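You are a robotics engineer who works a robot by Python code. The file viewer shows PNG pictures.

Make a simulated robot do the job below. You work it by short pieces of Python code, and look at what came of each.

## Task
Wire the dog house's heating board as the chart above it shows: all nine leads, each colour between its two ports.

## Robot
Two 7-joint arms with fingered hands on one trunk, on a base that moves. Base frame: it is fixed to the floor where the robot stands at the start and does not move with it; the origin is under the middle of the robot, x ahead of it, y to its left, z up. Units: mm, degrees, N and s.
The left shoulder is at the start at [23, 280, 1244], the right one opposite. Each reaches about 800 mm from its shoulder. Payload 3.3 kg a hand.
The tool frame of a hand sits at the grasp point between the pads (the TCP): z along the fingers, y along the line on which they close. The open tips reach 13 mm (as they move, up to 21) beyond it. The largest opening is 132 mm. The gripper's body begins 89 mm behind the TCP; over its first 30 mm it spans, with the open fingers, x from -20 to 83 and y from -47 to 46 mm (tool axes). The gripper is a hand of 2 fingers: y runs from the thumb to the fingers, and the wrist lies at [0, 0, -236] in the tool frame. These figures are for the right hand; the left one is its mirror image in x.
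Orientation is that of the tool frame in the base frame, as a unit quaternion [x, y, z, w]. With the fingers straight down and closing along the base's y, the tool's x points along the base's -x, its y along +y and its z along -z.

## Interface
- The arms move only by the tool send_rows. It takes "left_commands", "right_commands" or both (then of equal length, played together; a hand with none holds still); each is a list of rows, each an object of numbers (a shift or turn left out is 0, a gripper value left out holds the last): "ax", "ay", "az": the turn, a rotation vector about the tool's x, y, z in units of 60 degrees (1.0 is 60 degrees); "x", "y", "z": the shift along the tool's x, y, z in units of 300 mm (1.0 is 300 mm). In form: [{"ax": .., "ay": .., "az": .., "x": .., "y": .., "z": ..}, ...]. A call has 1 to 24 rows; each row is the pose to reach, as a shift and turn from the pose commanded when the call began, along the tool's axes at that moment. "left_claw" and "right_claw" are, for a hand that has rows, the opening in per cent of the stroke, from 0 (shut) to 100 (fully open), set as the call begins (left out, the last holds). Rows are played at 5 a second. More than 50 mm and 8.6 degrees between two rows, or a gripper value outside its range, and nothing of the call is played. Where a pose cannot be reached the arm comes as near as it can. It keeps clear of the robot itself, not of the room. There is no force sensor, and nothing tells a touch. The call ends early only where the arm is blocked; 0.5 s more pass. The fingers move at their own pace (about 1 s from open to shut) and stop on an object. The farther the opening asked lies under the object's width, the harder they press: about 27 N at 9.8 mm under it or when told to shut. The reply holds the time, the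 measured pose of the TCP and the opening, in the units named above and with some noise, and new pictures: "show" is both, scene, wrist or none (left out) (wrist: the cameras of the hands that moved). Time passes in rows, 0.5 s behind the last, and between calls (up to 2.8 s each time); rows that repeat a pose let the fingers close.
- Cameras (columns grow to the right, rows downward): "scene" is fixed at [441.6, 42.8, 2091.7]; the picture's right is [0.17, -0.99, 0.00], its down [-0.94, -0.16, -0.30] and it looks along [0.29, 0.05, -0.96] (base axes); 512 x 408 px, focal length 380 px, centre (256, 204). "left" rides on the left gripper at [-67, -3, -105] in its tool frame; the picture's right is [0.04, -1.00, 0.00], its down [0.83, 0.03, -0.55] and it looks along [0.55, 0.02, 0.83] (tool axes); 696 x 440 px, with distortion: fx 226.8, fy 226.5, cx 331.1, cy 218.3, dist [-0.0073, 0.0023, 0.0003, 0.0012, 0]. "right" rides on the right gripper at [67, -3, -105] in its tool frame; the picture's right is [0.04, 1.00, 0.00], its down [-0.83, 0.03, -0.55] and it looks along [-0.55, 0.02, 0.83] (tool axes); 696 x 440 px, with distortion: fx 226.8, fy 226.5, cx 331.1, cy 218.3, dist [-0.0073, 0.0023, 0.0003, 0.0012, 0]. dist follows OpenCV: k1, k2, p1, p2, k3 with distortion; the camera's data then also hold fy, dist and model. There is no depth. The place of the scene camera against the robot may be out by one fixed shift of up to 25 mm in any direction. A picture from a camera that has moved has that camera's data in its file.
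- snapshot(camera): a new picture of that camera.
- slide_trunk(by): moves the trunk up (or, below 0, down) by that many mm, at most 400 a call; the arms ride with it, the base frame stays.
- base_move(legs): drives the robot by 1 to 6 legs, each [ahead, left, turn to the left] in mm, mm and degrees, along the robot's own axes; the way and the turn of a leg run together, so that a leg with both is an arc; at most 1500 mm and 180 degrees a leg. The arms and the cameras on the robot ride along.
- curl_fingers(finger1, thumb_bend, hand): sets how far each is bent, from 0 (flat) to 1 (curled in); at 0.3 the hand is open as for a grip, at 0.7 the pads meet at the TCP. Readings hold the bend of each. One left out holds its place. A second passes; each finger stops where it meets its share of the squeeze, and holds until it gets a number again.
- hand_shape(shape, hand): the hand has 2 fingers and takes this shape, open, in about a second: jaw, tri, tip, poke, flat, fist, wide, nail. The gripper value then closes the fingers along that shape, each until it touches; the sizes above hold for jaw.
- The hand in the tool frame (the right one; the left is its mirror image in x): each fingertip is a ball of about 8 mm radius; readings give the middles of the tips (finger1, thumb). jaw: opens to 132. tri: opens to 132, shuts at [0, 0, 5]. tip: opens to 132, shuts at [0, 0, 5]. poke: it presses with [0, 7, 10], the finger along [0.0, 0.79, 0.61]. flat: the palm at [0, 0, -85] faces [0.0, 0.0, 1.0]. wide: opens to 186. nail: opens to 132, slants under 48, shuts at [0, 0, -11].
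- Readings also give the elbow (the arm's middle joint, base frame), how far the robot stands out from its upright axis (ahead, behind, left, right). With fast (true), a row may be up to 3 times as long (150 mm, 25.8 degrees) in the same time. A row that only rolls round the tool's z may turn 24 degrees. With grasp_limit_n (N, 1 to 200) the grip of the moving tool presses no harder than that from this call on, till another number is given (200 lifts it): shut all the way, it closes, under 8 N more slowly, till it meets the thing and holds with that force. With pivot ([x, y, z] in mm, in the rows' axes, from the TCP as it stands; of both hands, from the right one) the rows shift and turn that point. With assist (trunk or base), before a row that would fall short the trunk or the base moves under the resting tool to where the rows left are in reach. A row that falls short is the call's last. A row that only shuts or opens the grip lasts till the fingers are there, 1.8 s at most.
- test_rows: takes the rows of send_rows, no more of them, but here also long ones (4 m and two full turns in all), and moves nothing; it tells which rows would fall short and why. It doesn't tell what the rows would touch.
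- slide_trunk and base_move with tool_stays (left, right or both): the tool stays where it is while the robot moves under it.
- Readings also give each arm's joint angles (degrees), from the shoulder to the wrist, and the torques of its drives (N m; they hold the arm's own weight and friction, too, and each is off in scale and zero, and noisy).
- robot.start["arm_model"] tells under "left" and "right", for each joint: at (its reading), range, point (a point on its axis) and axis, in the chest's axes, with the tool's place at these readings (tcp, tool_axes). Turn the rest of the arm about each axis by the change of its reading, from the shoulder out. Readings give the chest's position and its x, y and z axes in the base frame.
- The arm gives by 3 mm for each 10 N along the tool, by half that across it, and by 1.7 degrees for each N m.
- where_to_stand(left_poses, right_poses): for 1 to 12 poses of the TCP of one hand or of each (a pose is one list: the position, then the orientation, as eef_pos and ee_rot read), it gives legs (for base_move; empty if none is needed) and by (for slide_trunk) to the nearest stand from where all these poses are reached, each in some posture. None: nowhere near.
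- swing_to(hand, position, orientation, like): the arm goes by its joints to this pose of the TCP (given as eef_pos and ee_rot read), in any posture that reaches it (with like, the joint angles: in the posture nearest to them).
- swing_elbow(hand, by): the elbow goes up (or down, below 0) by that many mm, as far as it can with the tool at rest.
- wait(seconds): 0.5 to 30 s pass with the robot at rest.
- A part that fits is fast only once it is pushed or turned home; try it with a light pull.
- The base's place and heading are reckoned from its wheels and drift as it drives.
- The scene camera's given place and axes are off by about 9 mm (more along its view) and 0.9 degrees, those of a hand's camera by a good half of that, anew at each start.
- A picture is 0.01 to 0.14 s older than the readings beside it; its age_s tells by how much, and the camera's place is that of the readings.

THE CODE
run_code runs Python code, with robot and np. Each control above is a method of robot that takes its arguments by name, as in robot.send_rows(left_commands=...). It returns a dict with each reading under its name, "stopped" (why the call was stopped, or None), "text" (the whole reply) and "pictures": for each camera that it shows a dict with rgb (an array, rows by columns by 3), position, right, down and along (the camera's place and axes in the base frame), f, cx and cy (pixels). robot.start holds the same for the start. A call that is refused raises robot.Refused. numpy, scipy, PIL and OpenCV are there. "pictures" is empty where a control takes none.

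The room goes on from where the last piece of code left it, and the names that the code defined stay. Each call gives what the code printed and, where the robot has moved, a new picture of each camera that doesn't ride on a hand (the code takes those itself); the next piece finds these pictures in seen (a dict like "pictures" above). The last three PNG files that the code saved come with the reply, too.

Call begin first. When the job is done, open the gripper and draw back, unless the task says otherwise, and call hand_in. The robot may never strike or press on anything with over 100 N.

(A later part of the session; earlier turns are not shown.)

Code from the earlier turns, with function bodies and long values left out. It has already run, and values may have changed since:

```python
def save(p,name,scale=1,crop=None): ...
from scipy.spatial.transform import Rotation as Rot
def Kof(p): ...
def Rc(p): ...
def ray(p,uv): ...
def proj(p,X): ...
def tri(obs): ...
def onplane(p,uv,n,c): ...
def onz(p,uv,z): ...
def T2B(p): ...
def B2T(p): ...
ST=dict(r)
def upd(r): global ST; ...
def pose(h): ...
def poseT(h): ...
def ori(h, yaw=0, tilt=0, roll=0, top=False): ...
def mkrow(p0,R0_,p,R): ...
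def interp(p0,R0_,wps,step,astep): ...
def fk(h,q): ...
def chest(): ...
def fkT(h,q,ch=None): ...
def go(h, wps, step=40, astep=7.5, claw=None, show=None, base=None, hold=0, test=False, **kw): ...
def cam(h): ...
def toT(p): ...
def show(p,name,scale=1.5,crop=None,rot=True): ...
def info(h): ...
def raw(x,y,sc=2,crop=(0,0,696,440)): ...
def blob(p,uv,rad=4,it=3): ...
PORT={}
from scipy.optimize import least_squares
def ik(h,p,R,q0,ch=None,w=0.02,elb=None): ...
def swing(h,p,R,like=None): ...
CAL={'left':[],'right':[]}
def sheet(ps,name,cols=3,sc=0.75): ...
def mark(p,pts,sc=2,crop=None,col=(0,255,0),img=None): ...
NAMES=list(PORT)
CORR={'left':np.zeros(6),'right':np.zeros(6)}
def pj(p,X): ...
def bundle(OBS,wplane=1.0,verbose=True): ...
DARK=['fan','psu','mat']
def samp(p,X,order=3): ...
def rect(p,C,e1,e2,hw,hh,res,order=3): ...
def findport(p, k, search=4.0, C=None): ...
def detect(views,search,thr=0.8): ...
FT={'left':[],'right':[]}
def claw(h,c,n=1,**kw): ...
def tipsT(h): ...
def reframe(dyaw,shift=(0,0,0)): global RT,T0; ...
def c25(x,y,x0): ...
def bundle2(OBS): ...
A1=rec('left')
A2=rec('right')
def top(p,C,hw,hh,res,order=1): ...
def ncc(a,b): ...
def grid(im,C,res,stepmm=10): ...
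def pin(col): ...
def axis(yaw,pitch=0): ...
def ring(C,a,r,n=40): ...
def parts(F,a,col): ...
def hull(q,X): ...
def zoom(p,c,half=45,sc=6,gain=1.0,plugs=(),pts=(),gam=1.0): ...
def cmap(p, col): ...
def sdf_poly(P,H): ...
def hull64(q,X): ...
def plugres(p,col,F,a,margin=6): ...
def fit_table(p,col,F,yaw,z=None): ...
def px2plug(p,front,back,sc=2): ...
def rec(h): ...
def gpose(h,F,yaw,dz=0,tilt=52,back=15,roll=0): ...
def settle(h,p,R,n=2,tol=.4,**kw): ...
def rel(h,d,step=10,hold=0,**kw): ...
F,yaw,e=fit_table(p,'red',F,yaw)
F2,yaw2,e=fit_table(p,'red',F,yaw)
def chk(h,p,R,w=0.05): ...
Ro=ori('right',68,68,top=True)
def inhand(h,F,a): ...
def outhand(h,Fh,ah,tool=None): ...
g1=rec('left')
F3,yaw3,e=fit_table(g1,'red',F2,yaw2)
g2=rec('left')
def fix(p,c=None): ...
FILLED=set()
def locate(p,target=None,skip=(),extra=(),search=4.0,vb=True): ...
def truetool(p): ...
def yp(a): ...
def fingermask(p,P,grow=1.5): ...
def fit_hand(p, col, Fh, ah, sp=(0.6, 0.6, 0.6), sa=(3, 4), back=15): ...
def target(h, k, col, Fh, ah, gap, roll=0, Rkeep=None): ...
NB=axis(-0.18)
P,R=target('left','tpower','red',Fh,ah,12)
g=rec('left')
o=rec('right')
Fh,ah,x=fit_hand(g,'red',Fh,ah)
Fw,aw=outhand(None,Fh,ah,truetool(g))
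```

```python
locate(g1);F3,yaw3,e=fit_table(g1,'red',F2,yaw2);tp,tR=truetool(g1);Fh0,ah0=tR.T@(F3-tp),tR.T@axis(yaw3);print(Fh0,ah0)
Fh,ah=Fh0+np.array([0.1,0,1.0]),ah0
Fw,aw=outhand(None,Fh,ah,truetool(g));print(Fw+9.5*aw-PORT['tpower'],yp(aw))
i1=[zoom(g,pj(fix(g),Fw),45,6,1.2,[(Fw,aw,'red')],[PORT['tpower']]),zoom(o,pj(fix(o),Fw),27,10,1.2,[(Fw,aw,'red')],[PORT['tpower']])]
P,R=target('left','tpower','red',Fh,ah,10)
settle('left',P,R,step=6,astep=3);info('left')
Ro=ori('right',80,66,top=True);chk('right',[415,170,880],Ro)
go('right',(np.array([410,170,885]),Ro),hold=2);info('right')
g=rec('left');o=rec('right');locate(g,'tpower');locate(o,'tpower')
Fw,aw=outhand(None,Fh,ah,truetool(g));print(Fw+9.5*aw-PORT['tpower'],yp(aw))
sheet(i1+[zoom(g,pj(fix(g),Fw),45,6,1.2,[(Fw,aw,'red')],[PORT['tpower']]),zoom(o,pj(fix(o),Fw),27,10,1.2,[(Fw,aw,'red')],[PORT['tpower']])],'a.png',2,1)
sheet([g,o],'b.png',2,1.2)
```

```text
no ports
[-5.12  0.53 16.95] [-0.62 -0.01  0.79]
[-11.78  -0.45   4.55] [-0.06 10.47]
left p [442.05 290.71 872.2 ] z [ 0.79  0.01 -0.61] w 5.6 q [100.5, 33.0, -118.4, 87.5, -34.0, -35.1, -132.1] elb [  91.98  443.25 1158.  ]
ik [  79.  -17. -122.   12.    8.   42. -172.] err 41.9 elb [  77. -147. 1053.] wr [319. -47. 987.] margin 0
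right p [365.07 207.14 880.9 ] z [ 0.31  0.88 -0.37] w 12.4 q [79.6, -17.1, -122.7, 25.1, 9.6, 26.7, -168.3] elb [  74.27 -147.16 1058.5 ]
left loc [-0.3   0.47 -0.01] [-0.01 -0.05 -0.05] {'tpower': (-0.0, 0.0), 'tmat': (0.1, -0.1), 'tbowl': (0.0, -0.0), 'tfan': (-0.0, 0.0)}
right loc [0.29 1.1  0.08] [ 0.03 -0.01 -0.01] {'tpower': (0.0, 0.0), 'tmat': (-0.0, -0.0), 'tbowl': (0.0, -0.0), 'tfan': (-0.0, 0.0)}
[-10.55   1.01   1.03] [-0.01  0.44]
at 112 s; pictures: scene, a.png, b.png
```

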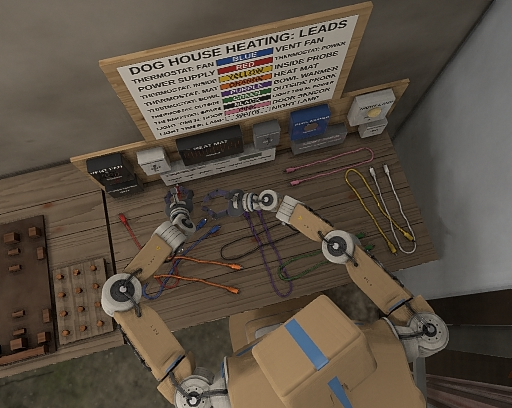

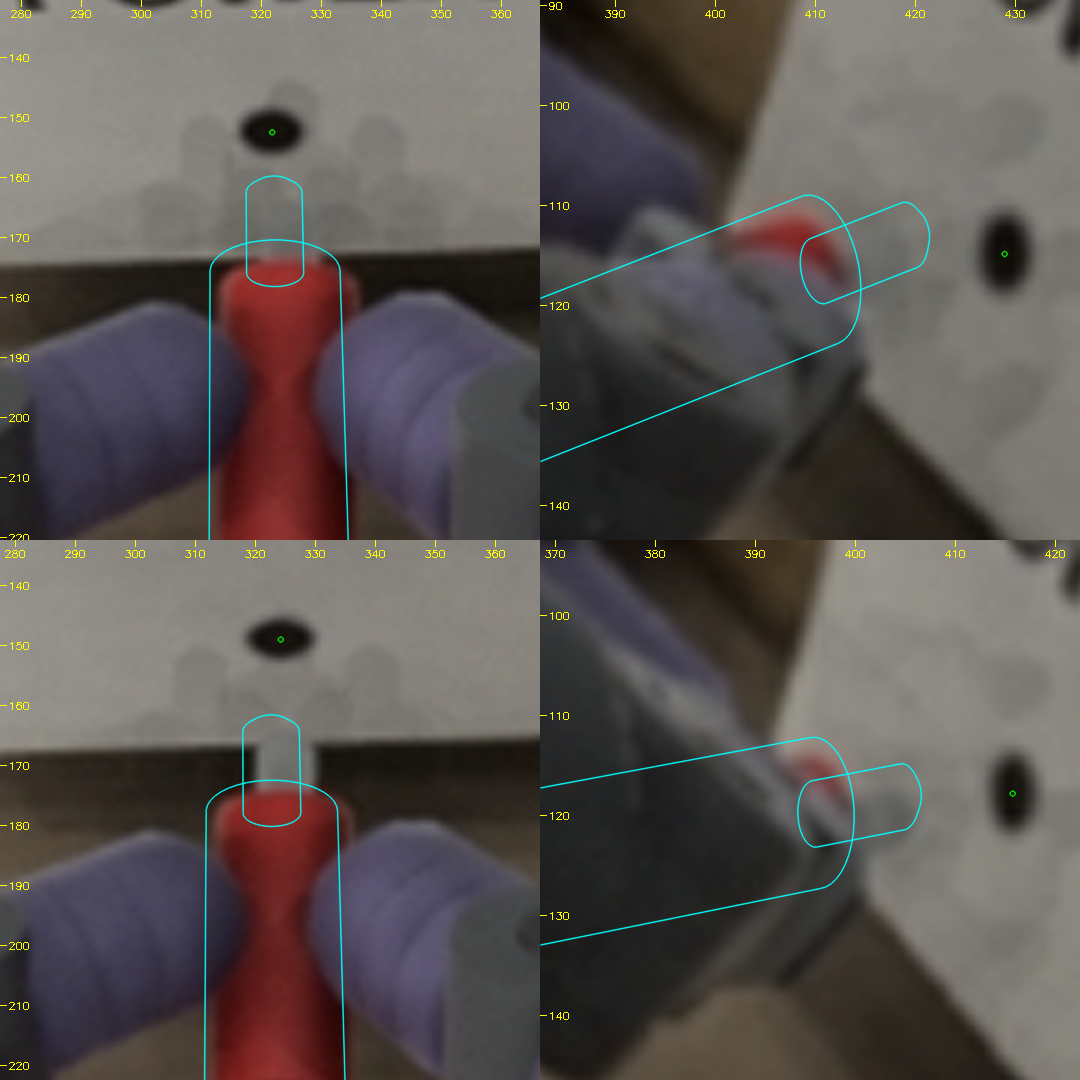

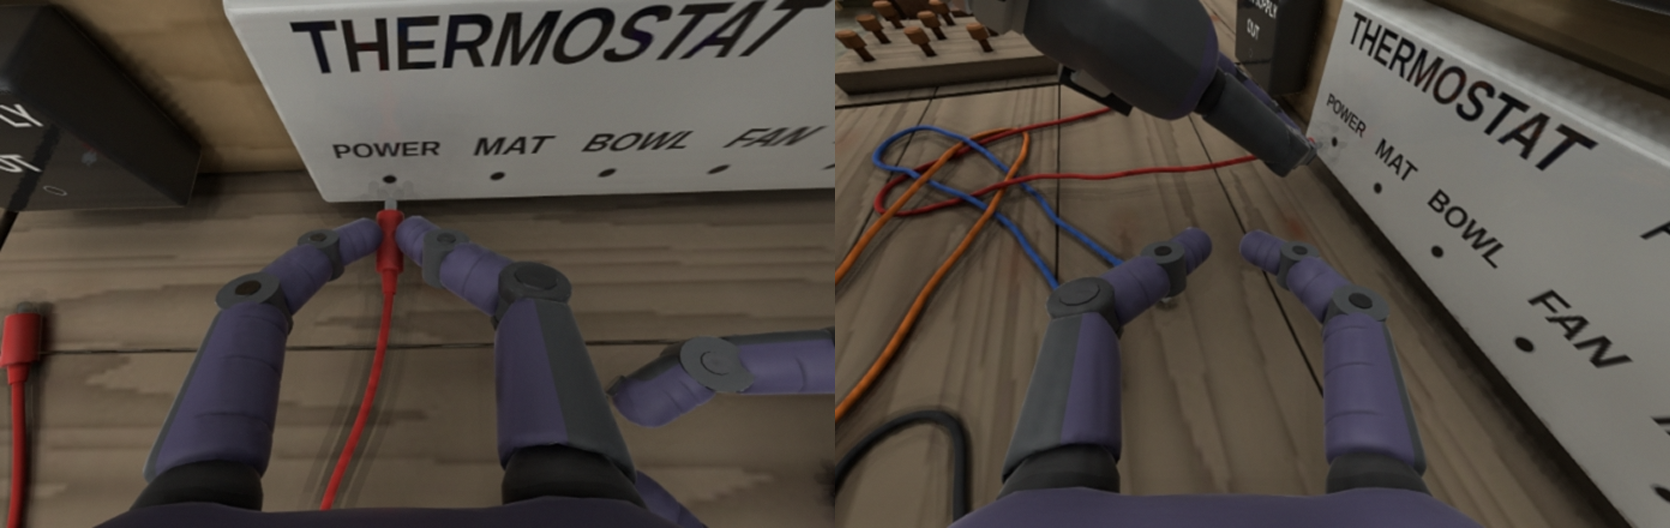

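```python
for h in('left','right'):
    L=[]
    ps=[p for p in CAL[h]+FT[h]+[A1,A2,g1,g2,g,o] if p['h']==h]
    R00=ps[0]['tool'][1].T@Rc(ps[0])
    for p in ps:
        L.append(np.r_[p['tool'][1].T@(p['position']-p['tool'][0]),Rot.from_matrix(R00.T@p['tool'][1].T@Rc(p)).as_rotvec(degrees=True)])
    print(np.array(L),np.mean(L,0))
for i in range(3):
    upd(robot.wait(seconds=.5));p=rec('left');print(p['tool'][0],p['position'],p['age_s'])
```

```text
[[ -67.65   -4.67 -106.35    0.      0.     -0.  ]
 [ -65.96   -2.16 -105.72    0.13   -0.11   -0.14]
 [ -67.64   -3.37 -105.81   -0.01    0.07    0.03]
 [ -67.71   -4.44 -105.09    0.07    0.11    0.07]
 [ -66.64   -3.45 -105.9     0.05   -0.2     0.  ]
 [ -67.41   -2.59 -106.43    0.14   -0.13   -0.06]
 [ -64.95   -3.15 -105.07   -0.08   -0.02   -0.03]
 [ -66.89   -4.55 -106.56   -0.04   -0.1    -0.11]
 [ -67.6    -4.43 -106.01    0.16    0.09    0.04]
 [ -68.16   -4.33 -105.92    0.05    0.06    0.02]
 [ -66.72   -3.09 -104.68    0.03   -0.01   -0.01]
 [ -66.72   -3.09 -104.68    0.03   -0.01   -0.01]
 [ -66.74   -3.   -104.65    0.03   -0.01   -0.02]
 [ -66.72   -3.09 -104.68    0.03   -0.01   -0.01]
 [ -66.39   -2.52 -104.88    0.04    0.02   -0.01]
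 [ -67.18   -4.02 -107.7     0.16   -0.14   -0.  ]
 [ -67.7    -3.13 -105.94    0.07   -0.03   -0.06]
 [ -67.58   -4.04 -105.99   -0.09   -0.03   -0.03]] [ -67.02   -3.51 -105.67    0.04   -0.02   -0.02]
[[  65.73   -3.06 -104.28    0.      0.     -0.  ]
 [  66.63   -2.78 -104.62   -0.04    0.12    0.02]
 [  65.97   -2.2  -103.8     0.12    0.01    0.08]
 [  66.61   -0.49 -105.31    0.08   -0.03   -0.02]
 [  66.02   -2.28 -104.7    -0.07   -0.1    -0.13]
 [  65.86   -1.2  -104.34   -0.04   -0.12   -0.17]
 [  63.5    -1.63 -105.3    -0.02   -0.07    0.01]
 [  67.39   -1.23 -105.4    -0.07   -0.02   -0.18]
 [  67.62   -1.16 -104.94   -0.07   -0.07   -0.02]
 [  67.57   -1.19 -105.02   -0.07   -0.07   -0.03]
 [  67.57   -1.19 -105.02   -0.07   -0.07   -0.03]
 [  67.62   -1.16 -104.94   -0.07   -0.07   -0.02]
 [  67.58   -0.04 -105.63   -0.06    0.06    0.01]
 [  65.51   -2.33 -105.5    -0.15   -0.03   -0.04]] [  66.51   -1.57 -104.91   -0.04   -0.03   -0.04]
[441.96 290.76 872.6 ] [399.52 286.18 991.  ] 0.027
[441.96 290.76 872.6 ] [399.52 286.18 990.9 ] 0.037
[441.96 290.76 872.6 ] [399.52 286.18 990.9 ] 0.047
at 113 s; pictures: scene
```

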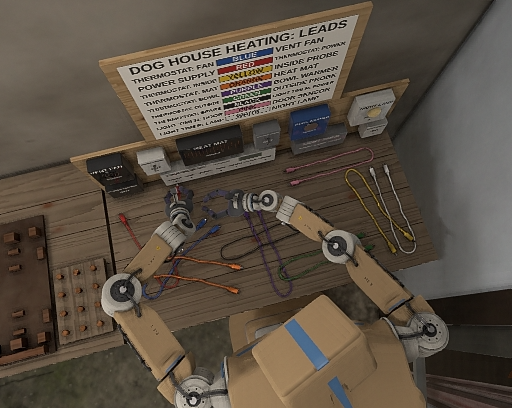

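```python
CT={}
for h in('left','right'):
    ps=CAL[h]+FT[h][:1]+[p for p in (A1,A2,g1,g2,g,o) if p['h']==h]
    CT[h]=(np.mean([p['tool'][1].T@(p['position']-p['tool'][0]) for p in ps],0),Rot.from_matrix([p['tool'][1].T@Rc(p) for p in ps]).mean().as_matrix())
def truetool(p,raw=False):
    h=p['h'];b=fix(p,CORR[h]) if raw else fix(p);Rb=np.array([b['right'],b['down'],b['along']]).T
    Rn=Rb@Rot.from_rotvec(CORR[h][3:],degrees=True).as_matrix().T;pn=b['position']-Rn@CORR[h][:3]
    R=Rn@CT[h][1].T;return pn-R@CT[h][0],R
def rec(h):
    p=cam(h);p['h']=h;tp,tR=poseT(h);p['w']=ST[h+'_width']
    p['position']=.5*(p['position']+tp+tR@CT[h][0])
    R=Rot.from_matrix([Rc(p),tR@CT[h][1]]).mean().as_matrix();p['right'],p['down'],p['along']=R.T
    p['tool']=truetool(p,True);p['tips']=p['tool'][0]+np.array(ST[h+'_fingertips'])@p['tool'][1].T;return p
def mv(h,d,step=5,hold=0,R=None,**kw):
    # pure relative move, table axes
    p,R0_=poseT(h);return go(h,(p+np.array(d,float),R0_ if R is None else R@R0_),step=step,hold=hold,**kw)
def see(h,k=None,**kw):
    p=rec(h);locate(p,k,**kw);return p
g=see('left','tpower');t0=truetool(g)
for d in([0,0,1],[0,0,1],[0,0,-1],[0,0,-1],[0,1,0],[0,-1,0],[-3,0,0],[3,0,0],[0,0,.4],[0,0,-.4]):
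    mv('left',d,hold=1);g=see('left','tpower',vb=False);t=truetool(g);print(d,t[0]-t0[0],Rot.from_matrix(t[1]@t0[1].T).as_rotvec(degrees=True),poseT('left')[0]-t[0],ST['left_joint torques']);t0=t
```

```text
left loc [-0.37  0.25  0.13] [-0.01 -0.04 -0.06] {'tpower': (-0.0, 0.0), 'tmat': (0.1, -0.1), 'tbowl': (0.0, -0.0), 'tfan': (-0.0, 0.0)}
[0, 0, 1] [ 0.45  1.04 -0.25] [-0.04 -0.05 -0.01] [ 2.   -0.1  -1.66] [14.13, -1.06, 5.63, -0.69, 0.83, -0.56, 0.02]
[0, 0, 1] [-0.13 -0.29  1.38] [ 0.04 -0.06 -0.01] [-1.25  0.96  0.46] [14.51, -0.01, 5.31, -0.76, 0.83, -0.41, 0.0]
[0, 0, -1] [-0.27 -0.63 -0.95] [0.01 0.05 0.03] [-0.13  0.1   0.1 ] [14.05, -0.84, 5.28, -1.05, 0.93, -0.55, 0.01]
[0, 0, -1] [ 0.08  0.15 -0.94] [0.02 0.01 0.01] [-0.15 -0.19  0.25] [14.02, -0.75, 5.3, -0.97, 0.95, -0.52, -0.05]
[0, 1, 0] [-0.86  0.3  -0.03] [-0.01  0.01 -0.05] [0.5  0.26 0.68] [14.42, -0.13, 5.44, -1.04, 0.87, -0.43, -0.03]
[0, -1, 0] [ 0.11  0.12 -0.03] [-0.01  0.    0.01] [0.48 0.33 0.71] [14.07, -0.48, 5.35, -0.95, 0.86, -0.49, -0.04]
[-3, 0, 0] [-2.52  0.43  0.15] [-0.   -0.01  0.02] [-0.39 -0.54  0.25] [14.48, -0.88, 5.47, -0.78, 0.76, -0.39, 0.04]
[3, 0, 0] [ 3.15 -0.16  0.  ] [0.01 0.11 0.02] [0.01 0.65 0.75] [14.03, -0.51, 5.25, -0.78, 0.97, -0.46, -0.02]
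[0, 0, 0.4] [-0.23 -0.55  0.25] [ 0.01 -0.1  -0.01] [ 0.06 -0.16 -0.4 ] [13.89, -0.87, 5.45, -0.76, 0.82, -0.54, 0.02]
[0, 0, -0.4] [-0.02 -0.18 -0.04] [-0.01  0.    0.01] [ 0.04 -0.07 -0.36] [13.99, -0.3, 5.33, -0.79, 0.85, -0.45, -0.03]
at 120 s; pictures: scene
```

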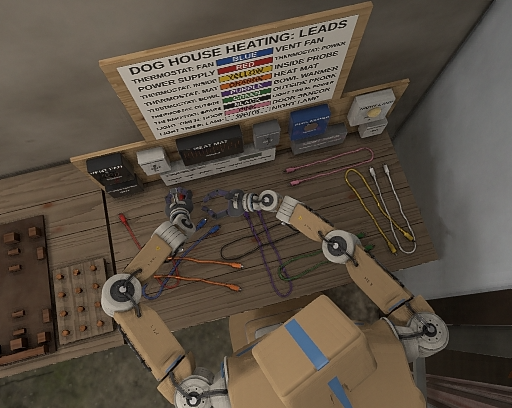

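```python
def refresh(p):
    h=p['h'];p.pop('d',None);tp,tR=p['tool'];ft=(p['tips']-tp)@tR;p['position']=.5*(p['position']+tp+tR@CT[h][0]);p['tool']=truetool(p,True);p['tips']=p['tool'][0]+ft@p['tool'][1].T
refresh(g1)
F3,yaw3,e=fit_table(g1,'red',F2,yaw2);tp,tR=truetool(g1);Fh0,ah0=tR.T@(F3-tp),tR.T@axis(yaw3);print(Fh0,ah0,tp)
def fit_hand(p,col,Fh,ah,sp=(1.5,1.5,.02),sa=(3,.02),back=15):
    tool=truetool(p);G0=Fh-back*ah;n=np.cross(ah,[0,1,0]);n/=np.linalg.norm(n);y=np.cross(n,ah);x=np.zeros(5)
    def mk(x):
        a=ah+np.radians(x[3])*y+np.radians(x[4])*n;a/=np.linalg.norm(a);return G0+x[0]*ah+x[1]*y+x[2]*n+back*a,a
    for mg in(6,4):
        f=plugres(p,col,*outhand(None,*mk(x),tool),mg)
        s=least_squares(lambda x:np.r_[f(*outhand(None,*mk(x),tool)),.3*x/np.r_[sp,sa]],x,x_scale=np.r_[sp,sa]);x=s.x
    return *mk(x),x
g=see('left','tpower');o=see('right','tpower')
Fh,ah,x=fit_hand(g,'red',Fh0,ah0);print(Fh,ah,x)
def duo(g,o,k,col,Fh,ah,name='a.png',gain=1.2,gam=1):
    Fw,aw=outhand(None,Fh,ah,truetool(g));print('tip-port',Fw+pin(col)[1]*aw-PORT[k],'yaw,pitch',yp(aw))
    ims=[]
    for ov in(1,0):
        ims+=[zoom(g,pj(fix(g),Fw-5*aw),50,6,gain,[(Fw,aw,col)]*ov,[PORT[k]]*ov,gam)]
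        if o is not None:ims+=[zoom(o,pj(fix(o),Fw+5*aw),25,12,gain,[(Fw,aw,col)]*ov,[PORT[k]]*ov,gam)]
    sheet(ims,name,2,1)
duo(g,o,'tpower','red',Fh,ah)
```

```text
[-5.04  0.66 18.03] [-0.62 -0.01  0.79] [378.35 446.52 833.4 ]
left loc [-0.08  0.68  0.5 ] [ 0.01 -0.02 -0.01] {'tpower': (-0.0, 0.0), 'tmat': (0.0, -0.1), 'tbowl': (0.0, -0.1), 'tfan': (-0.0, 0.1)}
right loc [-0.42  0.79 -0.31] [ 0.02 -0.02  0.02] {'tpower': (0.0, 0.0), 'tmat': (-0.1, -0.0), 'tbowl': (-0.0, -0.0), 'tfan': (-0.0, 0.0)}
[  1.22 -14.92  10.04] [-0.55 -0.45  0.7 ] [ -8.48  -9.    -0.01 -28.37   0.  ]
tip-port [-21.66 -18.79   0.61] yaw,pitch [-26.31   0.18]
at 120 s; pictures: a.png
```

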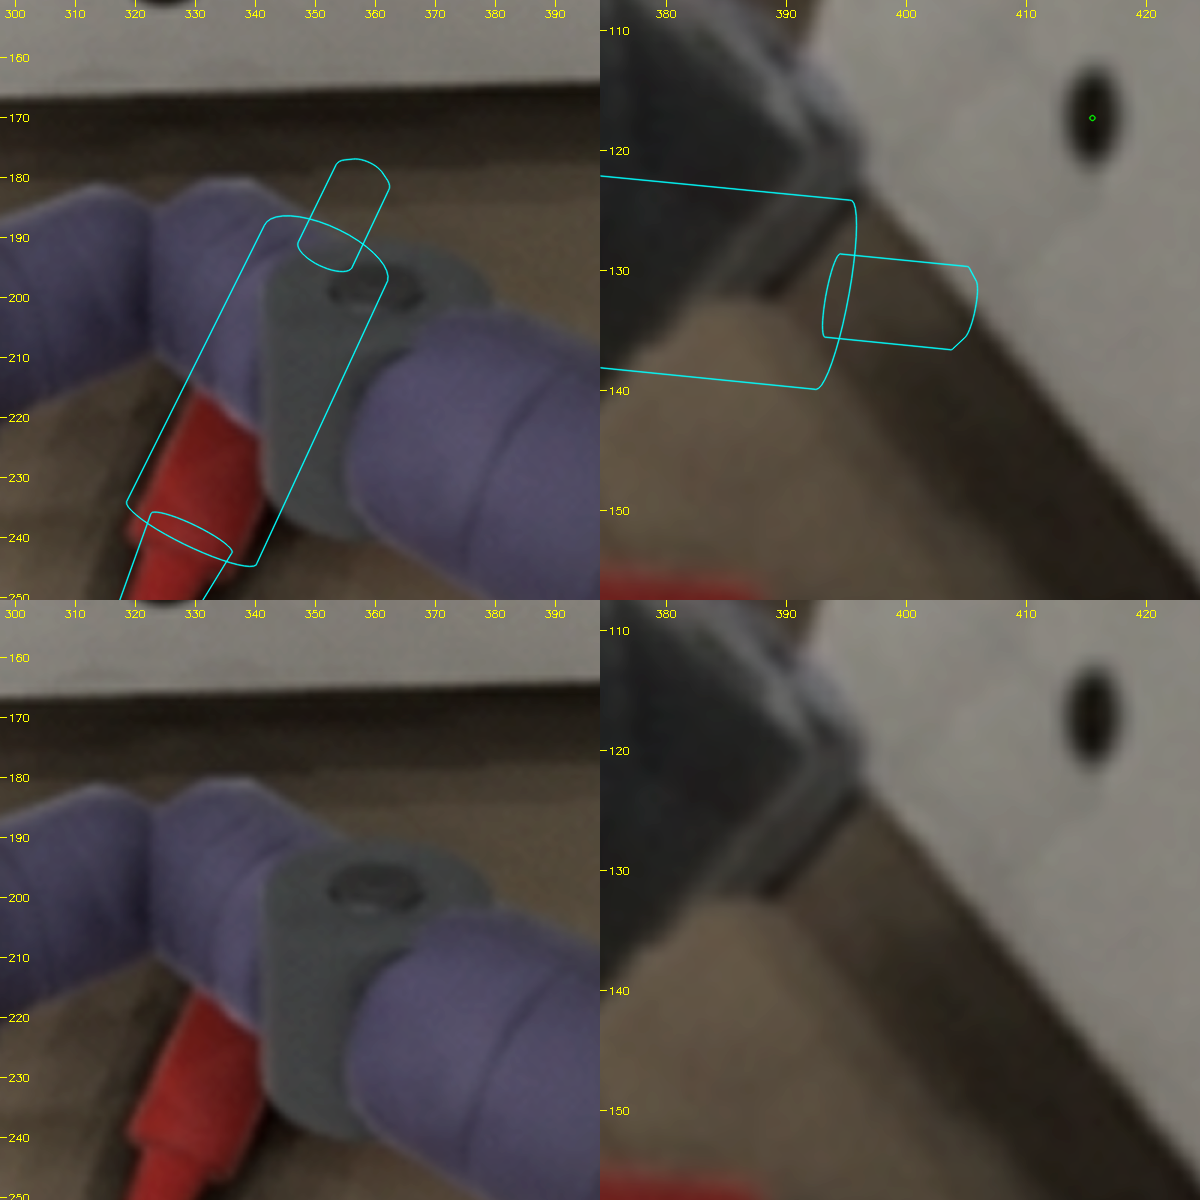

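```python
mv('left',[-25,0,0],claw=45,step=10,hold=3)
g=see('left');o=see('right')
sheet([g,o],'a.png',2,1.3)
for C in[(440,230),(400,240),(430,330),(380,300)]:
    zs=np.arange(815,826,.25);sc=[ncc(top(g,[*C,z],15,15,.4),top(o,[*C,z],15,15,.4)) for z in zs];print(C,zs[np.argmax(sc)],max(sc))
for i in (1,2,3,4,5,8,9):locate(CAL['left'][i],vb=False)
for i in (1,2,3,4,5):locate(CAL['right'][i],vb=False)
for a,b,C in[(CAL['left'][1],CAL['left'][3],(400,250)),(CAL['left'][5],CAL['left'][2],(400,250)),(CAL['left'][4],CAL['left'][2],(400,180)),(CAL['left'][4],CAL['left'][1],(400,180)),(CAL['left'][9],CAL['left'][3],(400,250)),(CAL['right'][1],CAL['right'][3],(330,-190)),(CAL['right'][4],CAL['right'][2],(330,-130)),(CAL['right'][5],CAL['right'][2],(330,-150))]:
    zs=np.arange(812,828,.25);sc=[ncc(top(a,[*C,z],30,30,.5),top(b,[*C,z],30,30,.5)) for z in zs];print(zs[np.argmax(sc)],max(sc))
```

```text
left loc [ 0.32  0.44 -0.32] [ 0.   -0.06  0.03] {'tpower': (-0.0, -0.0), 'tmat': (0.0, -0.0), 'tbowl': (0.0, -0.0), 'tfan': (-0.0, 0.0)}
right loc [-0.41  0.76 -0.25] [ 0.01 -0.02  0.01] {'tpower': (0.0, 0.0), 'tmat': (-0.0, -0.0), 'tbowl': (-0.0, -0.0), 'tfan': (-0.0, 0.0)}
(440, 230) 815.75 0.1855594962835312
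(400, 240) 817.25 0.045140866190195084
(430, 330) 823.0 0.03896429389715195
(380, 300) 819.0 0.5308132171630859
819.0 0.5392059683799744
818.0 0.9821798205375671
819.0 0.9797943830490112
819.25 0.9777748584747314
817.75 0.55931556224823
819.75 0.4390633702278137
818.5 0.40409380197525024
821.0 0.9436150193214417
at 122 s; pictures: scene, a.png
```

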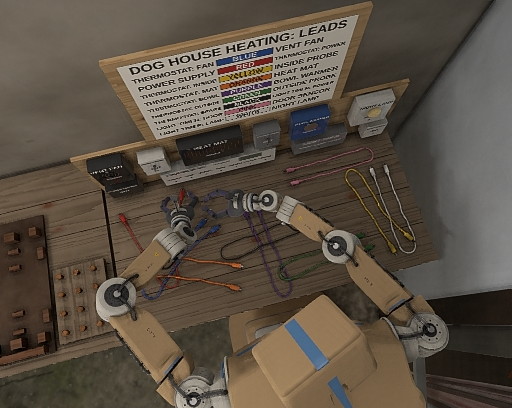

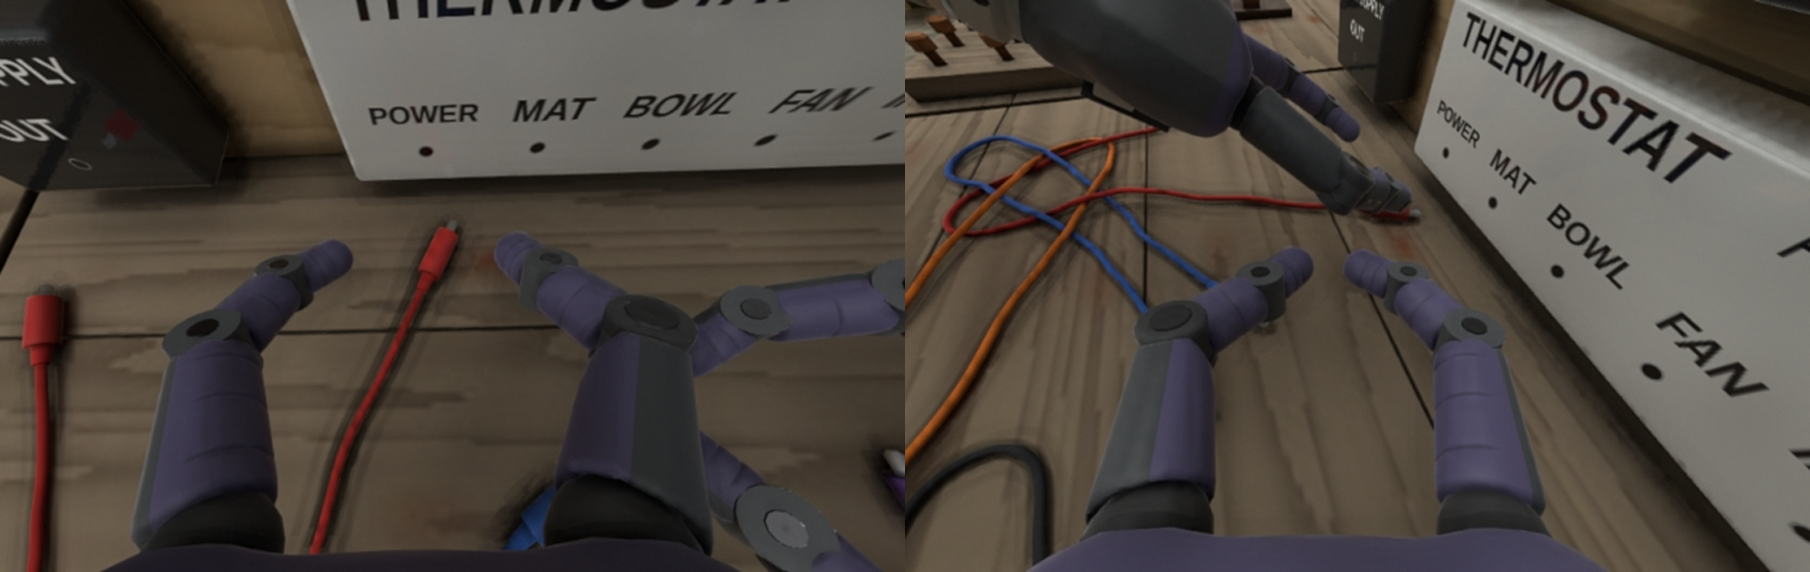

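```python
ZT=819.2;TILT=47
def gpose(h,F,yaw,dz=0,tilt=None,back=17,roll=0):
    R=ori(h,yaw,tilt or TILT,roll,top=True);G=np.array(F)-back*axis(yaw);G[2]=ZT+8.3+dz
    return G-4.8*R[:,2],R
def jac(h):
    c,C=chest();p,R,pts,ax=fk(h,ST[h+'_joint angles']);return np.array([C@np.cross(a,p-q) for a,q in zip(ax,pts)])/1000
def tq(h): return np.array(ST[h+'_joint torques'])
WT=np.array([.25,.3,.15,.15,.06,.07,.05])
def force(h,t0):
    # force of the tool on the world, table axes
    return np.linalg.lstsq(jac(h)/WT[:,None],(tq(h)-t0)/WT,rcond=None)[0]
F,yaw,e=fit_table(g,'red',*px2plug(g,(449,229),(431,272),1.3));print(F,yaw,e)
go('left',gpose('left',F,yaw,20),claw=22,step=15,hold=2)
g=see('left');F,yaw,e=fit_table(g,'red',F,yaw);print(F,yaw,e)
go('left',gpose('left',F,yaw,5),base=truetool(g),step=8,hold=1)
t0=tq('left')
for i in range(8):
    mv('left',[0,0,-1.2]);f=force('left',t0);g=see('left',vb=False);tp,tR=truetool(g);print(f,(tp+4.8*tR[:,2])[2]-ZT,ST['left_fingertips'])
    if f[2]<-5:break
F,yaw,e=fit_table(g,'red',F,yaw);print(F,yaw,e);o=see('right')
sheet([zoom(g,pj(fix(g),F-12*axis(yaw)),60,6,1.2,[(F,axis(yaw),'red')],g['tips']),zoom(o,pj(fix(o),F-12*axis(yaw)),40,9,1.2,[(F,axis(yaw),'red')],g['tips'])],'a.png',2,1)
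```

```text
[454.56 280.13 825.45] -24.71018605772685 0.09679634046866355
left loc [ 0.04 -0.7   0.63] [0.03 0.03 0.01] {'tpower': (0.0, 0.0), 'tmat': (-0.0, -0.0), 'tbowl': (0.0, 0.0)}
[454.13 280.05 825.45] -25.07833471207049 0.09247685372777728
[ 0.92 -0.35 -0.92] 13.181404659116765 [[0.2, 21.5, 4.4], [-0.5, -22.9, 4.0]]
[ 1.79 -0.83 -1.65] 11.450042532790121 [[0.2, 21.5, 4.4], [-0.5, -22.9, 4.0]]
[-1.82  0.89 -2.05] 11.20758234697496 [[0.2, 21.5, 4.4], [0.1, -23.0, 4.9]]
[ 1.95 -0.61 -6.71] 11.078740136347278 [[0.2, 21.5, 4.4], [0.1, -23.0, 4.9]]
[454.45 279.98 825.45] -24.823260014073696 0.08412550806119133
right loc [-0.41  0.79 -0.45] [ 0.03 -0.03  0.03] {'tpower': (0.0, 0.0), 'tmat': (-0.0, -0.0), 'tbowl': (-0.0, -0.0), 'tfan': (-0.0, 0.0)}
at 127 s; pictures: scene, a.png
```

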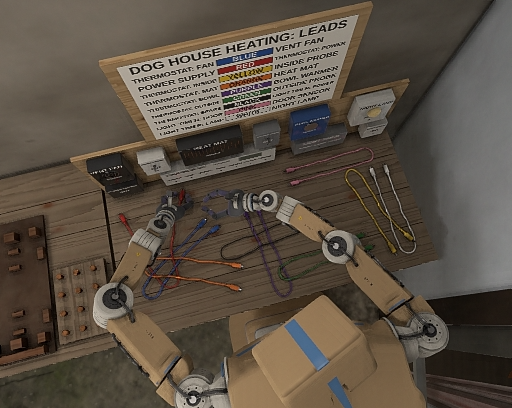

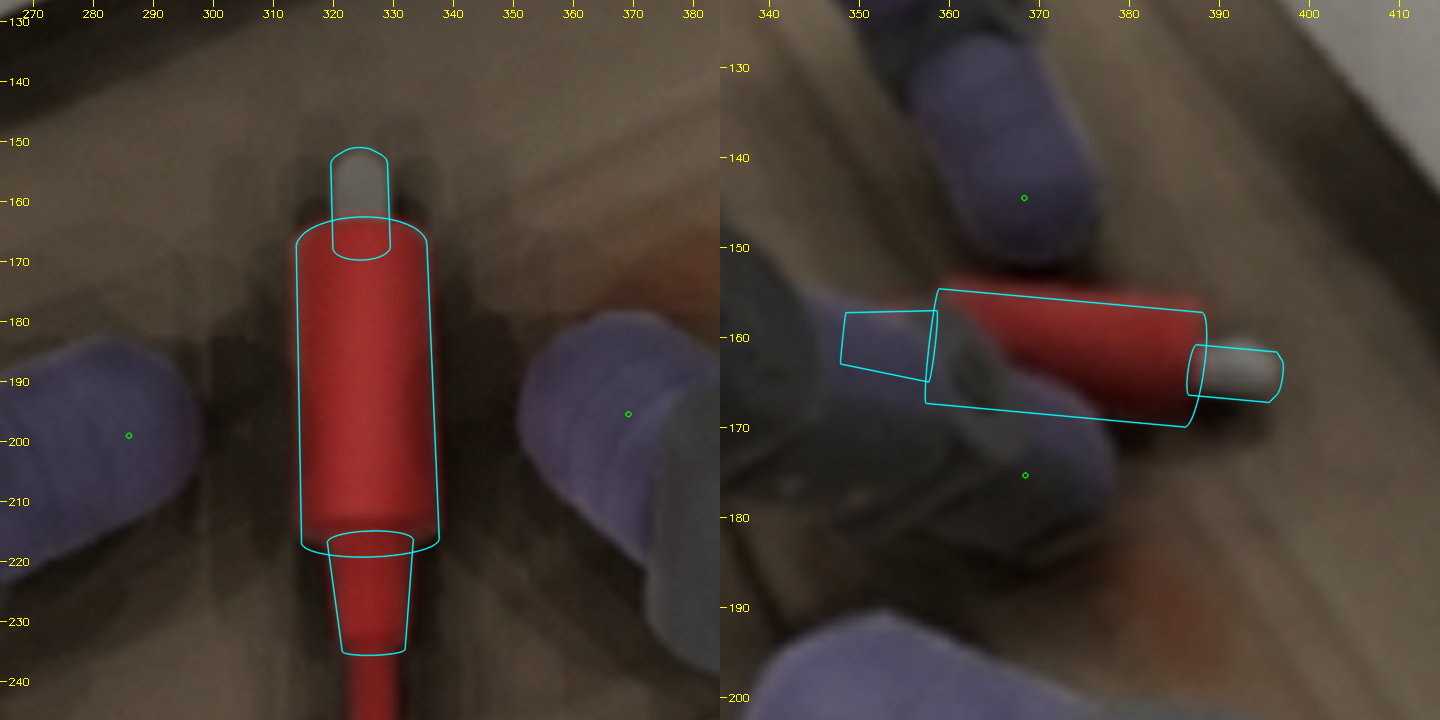

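```python
mv('left',[0,0,40],step=15)
go('right',(np.array([300,30,930]),ori('right',70,80,top=True)),claw=100)
go('left',(np.array([335,175,985]),ori('left',-100,60,top=True)),claw=10,hold=3);info('left');info('right')
o1=rec('right');l1=rec('left');print(ST['left_fingertips'])
upd(robot.hand_shape(shape='nail',hand='left'));print(ST['left_width'],ST['left_fingertips'])
claw('left',10,6);print(ST['left_width'],ST['left_fingertips']);o2=rec('right');l2=rec('left')
sheet([o1,o2],'a.png',2,1.3)
sheet([zoom(o1,pj(fix(o1),l1['tips'].mean(0)),60,7,1.6,pts=l1['tips']),zoom(o2,pj(fix(o2),l2['tips'].mean(0)),60,7,1.6,pts=l2['tips']),zoom(l1,np.array([325,205]),70,6,1.4,pts=l1['tips']),zoom(l2,np.array([325,205]),70,6,1.4,pts=l2['tips'])],'b.png',2,1)
```

```text
left p [334.32 176.89 985.9 ] z [-0.15 -0.85 -0.5 ] w 12.9 q [98.0, 25.1, -128.6, 39.2, 23.0, 81.7, -172.8] elb [ 103.06  405.65 1148.4 ]
right p [295.79  31.89 926.  ] z [ 0.33  0.93 -0.18] w 132.0 q [96.6, 19.2, -145.9, 85.3, 44.4, 5.0, -173.4] elb [  91.13 -336.48 1138.5 ]
[[0.2, 14.3, 5.5], [0.8, -15.0, 5.1]]
131.2 [[0.1, 72.3, 5.7], [0.4, -73.4, 6.7]]
12.9 [[0.5, 14.0, -11.8], [-0.2, -15.1, -10.7]]
at 138 s; pictures: scene, a.png, b.png
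```

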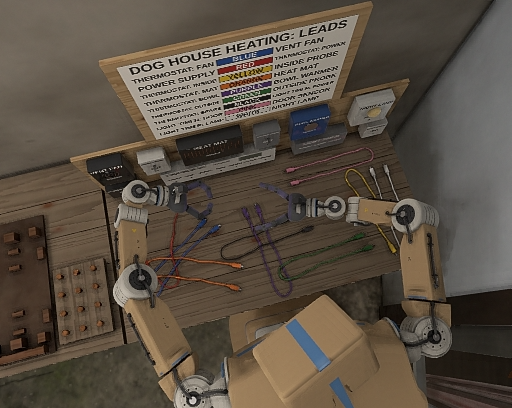

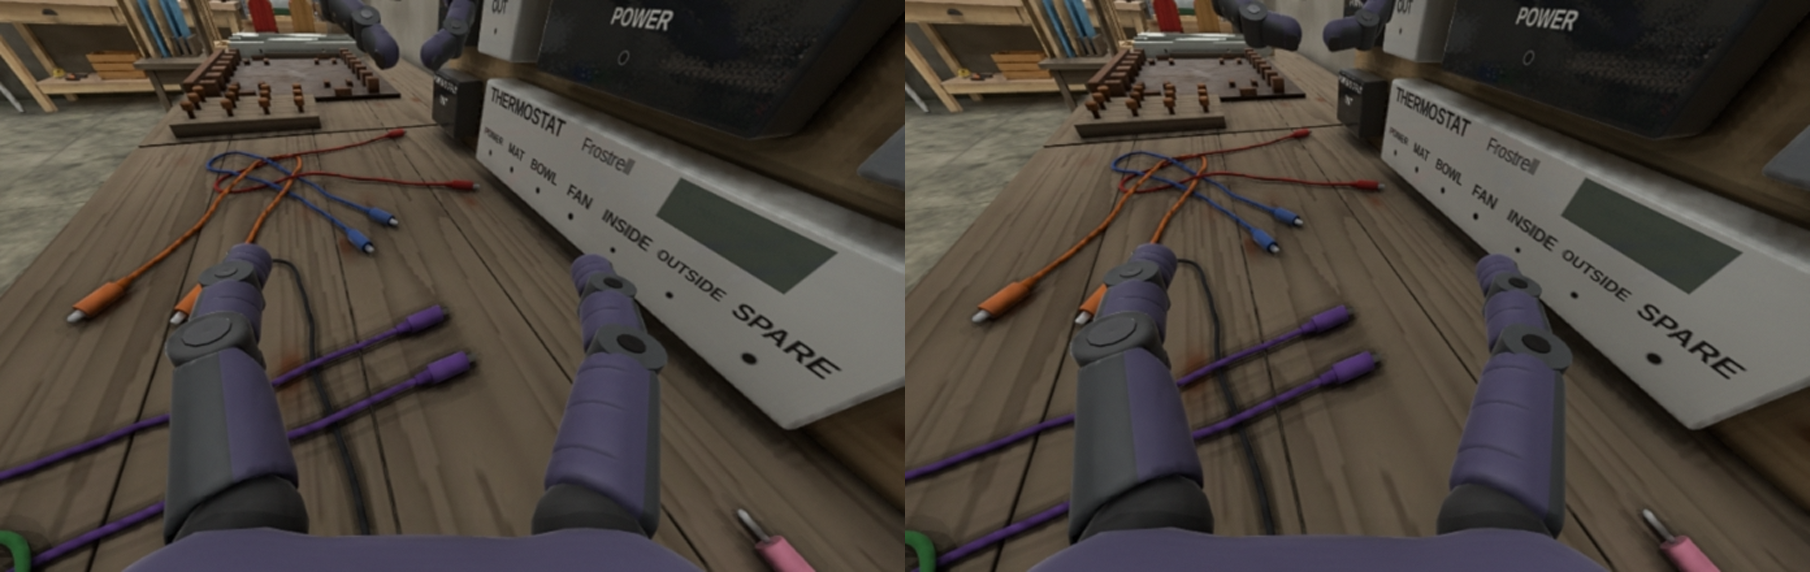

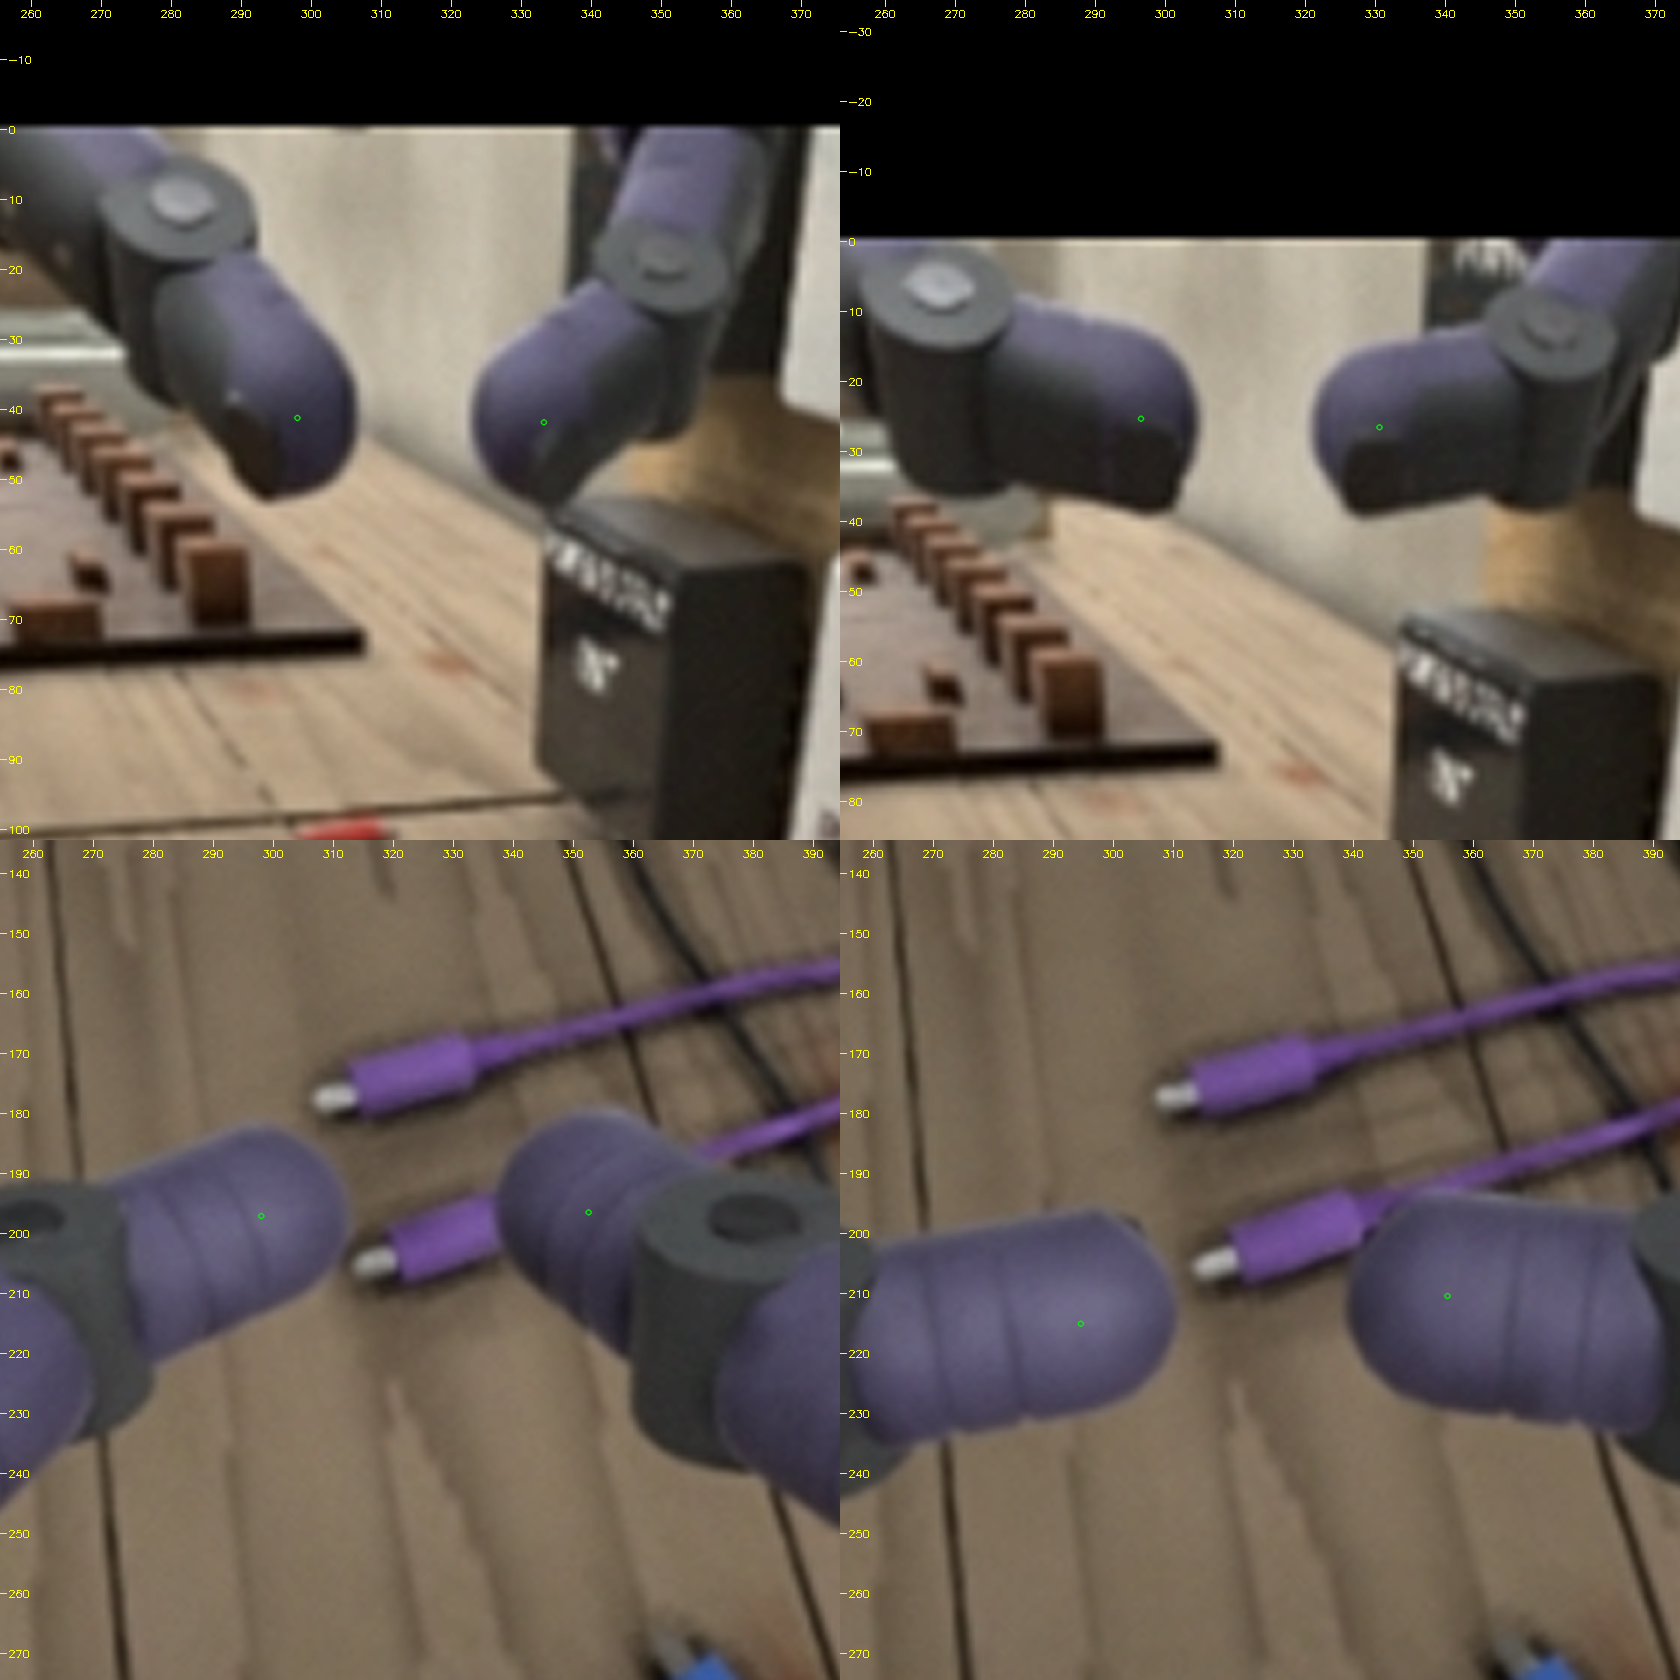

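```python
upd(robot.hand_shape(shape='jaw',hand='left'))
ZT=819.6;RB=6.5;TILT=64
F,yaw=np.array([454.4,280,ZT+RB]),-24.9
go('left',[(np.array([350,260,960]),ori('left',-45,60,top=True)),gpose('left',F,yaw,50)],claw=20)
go('left',gpose('left',F,yaw,15),step=15,hold=1)
go('right',[(np.array([310,100,930]),ori('right',70,70,top=True)),(np.array([355,190,885]),ori('right',70,68,top=True))],claw=10,hold=1);info('right')
g=see('left');F,yaw,e=fit_table(g,'red',F,yaw);print(F,yaw,e)
go('left',gpose('left',F,yaw,4),base=truetool(g),step=8,hold=1)
t0=tq('left')
for i in range(8):
    mv('left',[0,0,-1.2]);f=force('left',t0);g=see('left',vb=False);tp,tR=truetool(g);print(f,(tp+4.8*tR[:,2])[2]-ZT)
    if f[2]<-5:break
F,yaw,e=fit_table(g,'red',F,yaw);print(F,yaw,e);o=see('right')
sheet([zoom(g,pj(fix(g),F-12*axis(yaw)),60,6,1.2,[(F,axis(yaw),'red')],g['tips']),zoom(o,pj(fix(o),F-12*axis(yaw)),40,9,1.2,[(F,axis(yaw),'red')],g['tips'])],'a.png',2,1)
sheet([g,o],'b.png',2,1.2)
```

```text
right p [357.66 186.12 890.5 ] z [ 0.32  0.87 -0.37] w 12.7 q [87.1, -10.5, -132.8, 42.0, 18.2, 16.5, -158.8] elb [  94.65 -183.18 1090.6 ]
left loc [ 0.08  0.28 -0.06] [-0.01 -0.01  0.03] {'tpower': (0.0, -0.0), 'tmat': (-0.0, 0.0), 'tbowl': (-0.0, 0.0), 'tfan': (0.1, -0.0), 'tin': (-0.0, 0.0)}
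[454.08 280.14 826.1 ] -24.755203159330563 0.10797632221723098
[ 0.27 -0.19 -0.02] 12.820695443823524
[-0.63  0.17  0.45] 11.08362151479389
[-0.51  0.22  0.37] 10.06748761170627
[-0.76  0.37 -0.07] 9.431128527897954
[-1.11  0.81 -2.12] 9.166755672930094
[ 2.23 -0.57 -5.21] 9.141703641362028
[454.04 280.12 826.1 ] -24.88710143699184 0.11278698041056365
right loc [ 0.61  1.18 -0.54] [0.05 0.01 0.05] {'tpower': (0.1, 0.0), 'tmat': (0.0, -0.0), 'tbowl': (0.0, -0.0), 'tfan': (-0.1, -0.0), 'tin': (0.0, 0.0)}
at 150 s; pictures: scene, a.png, b.png
```

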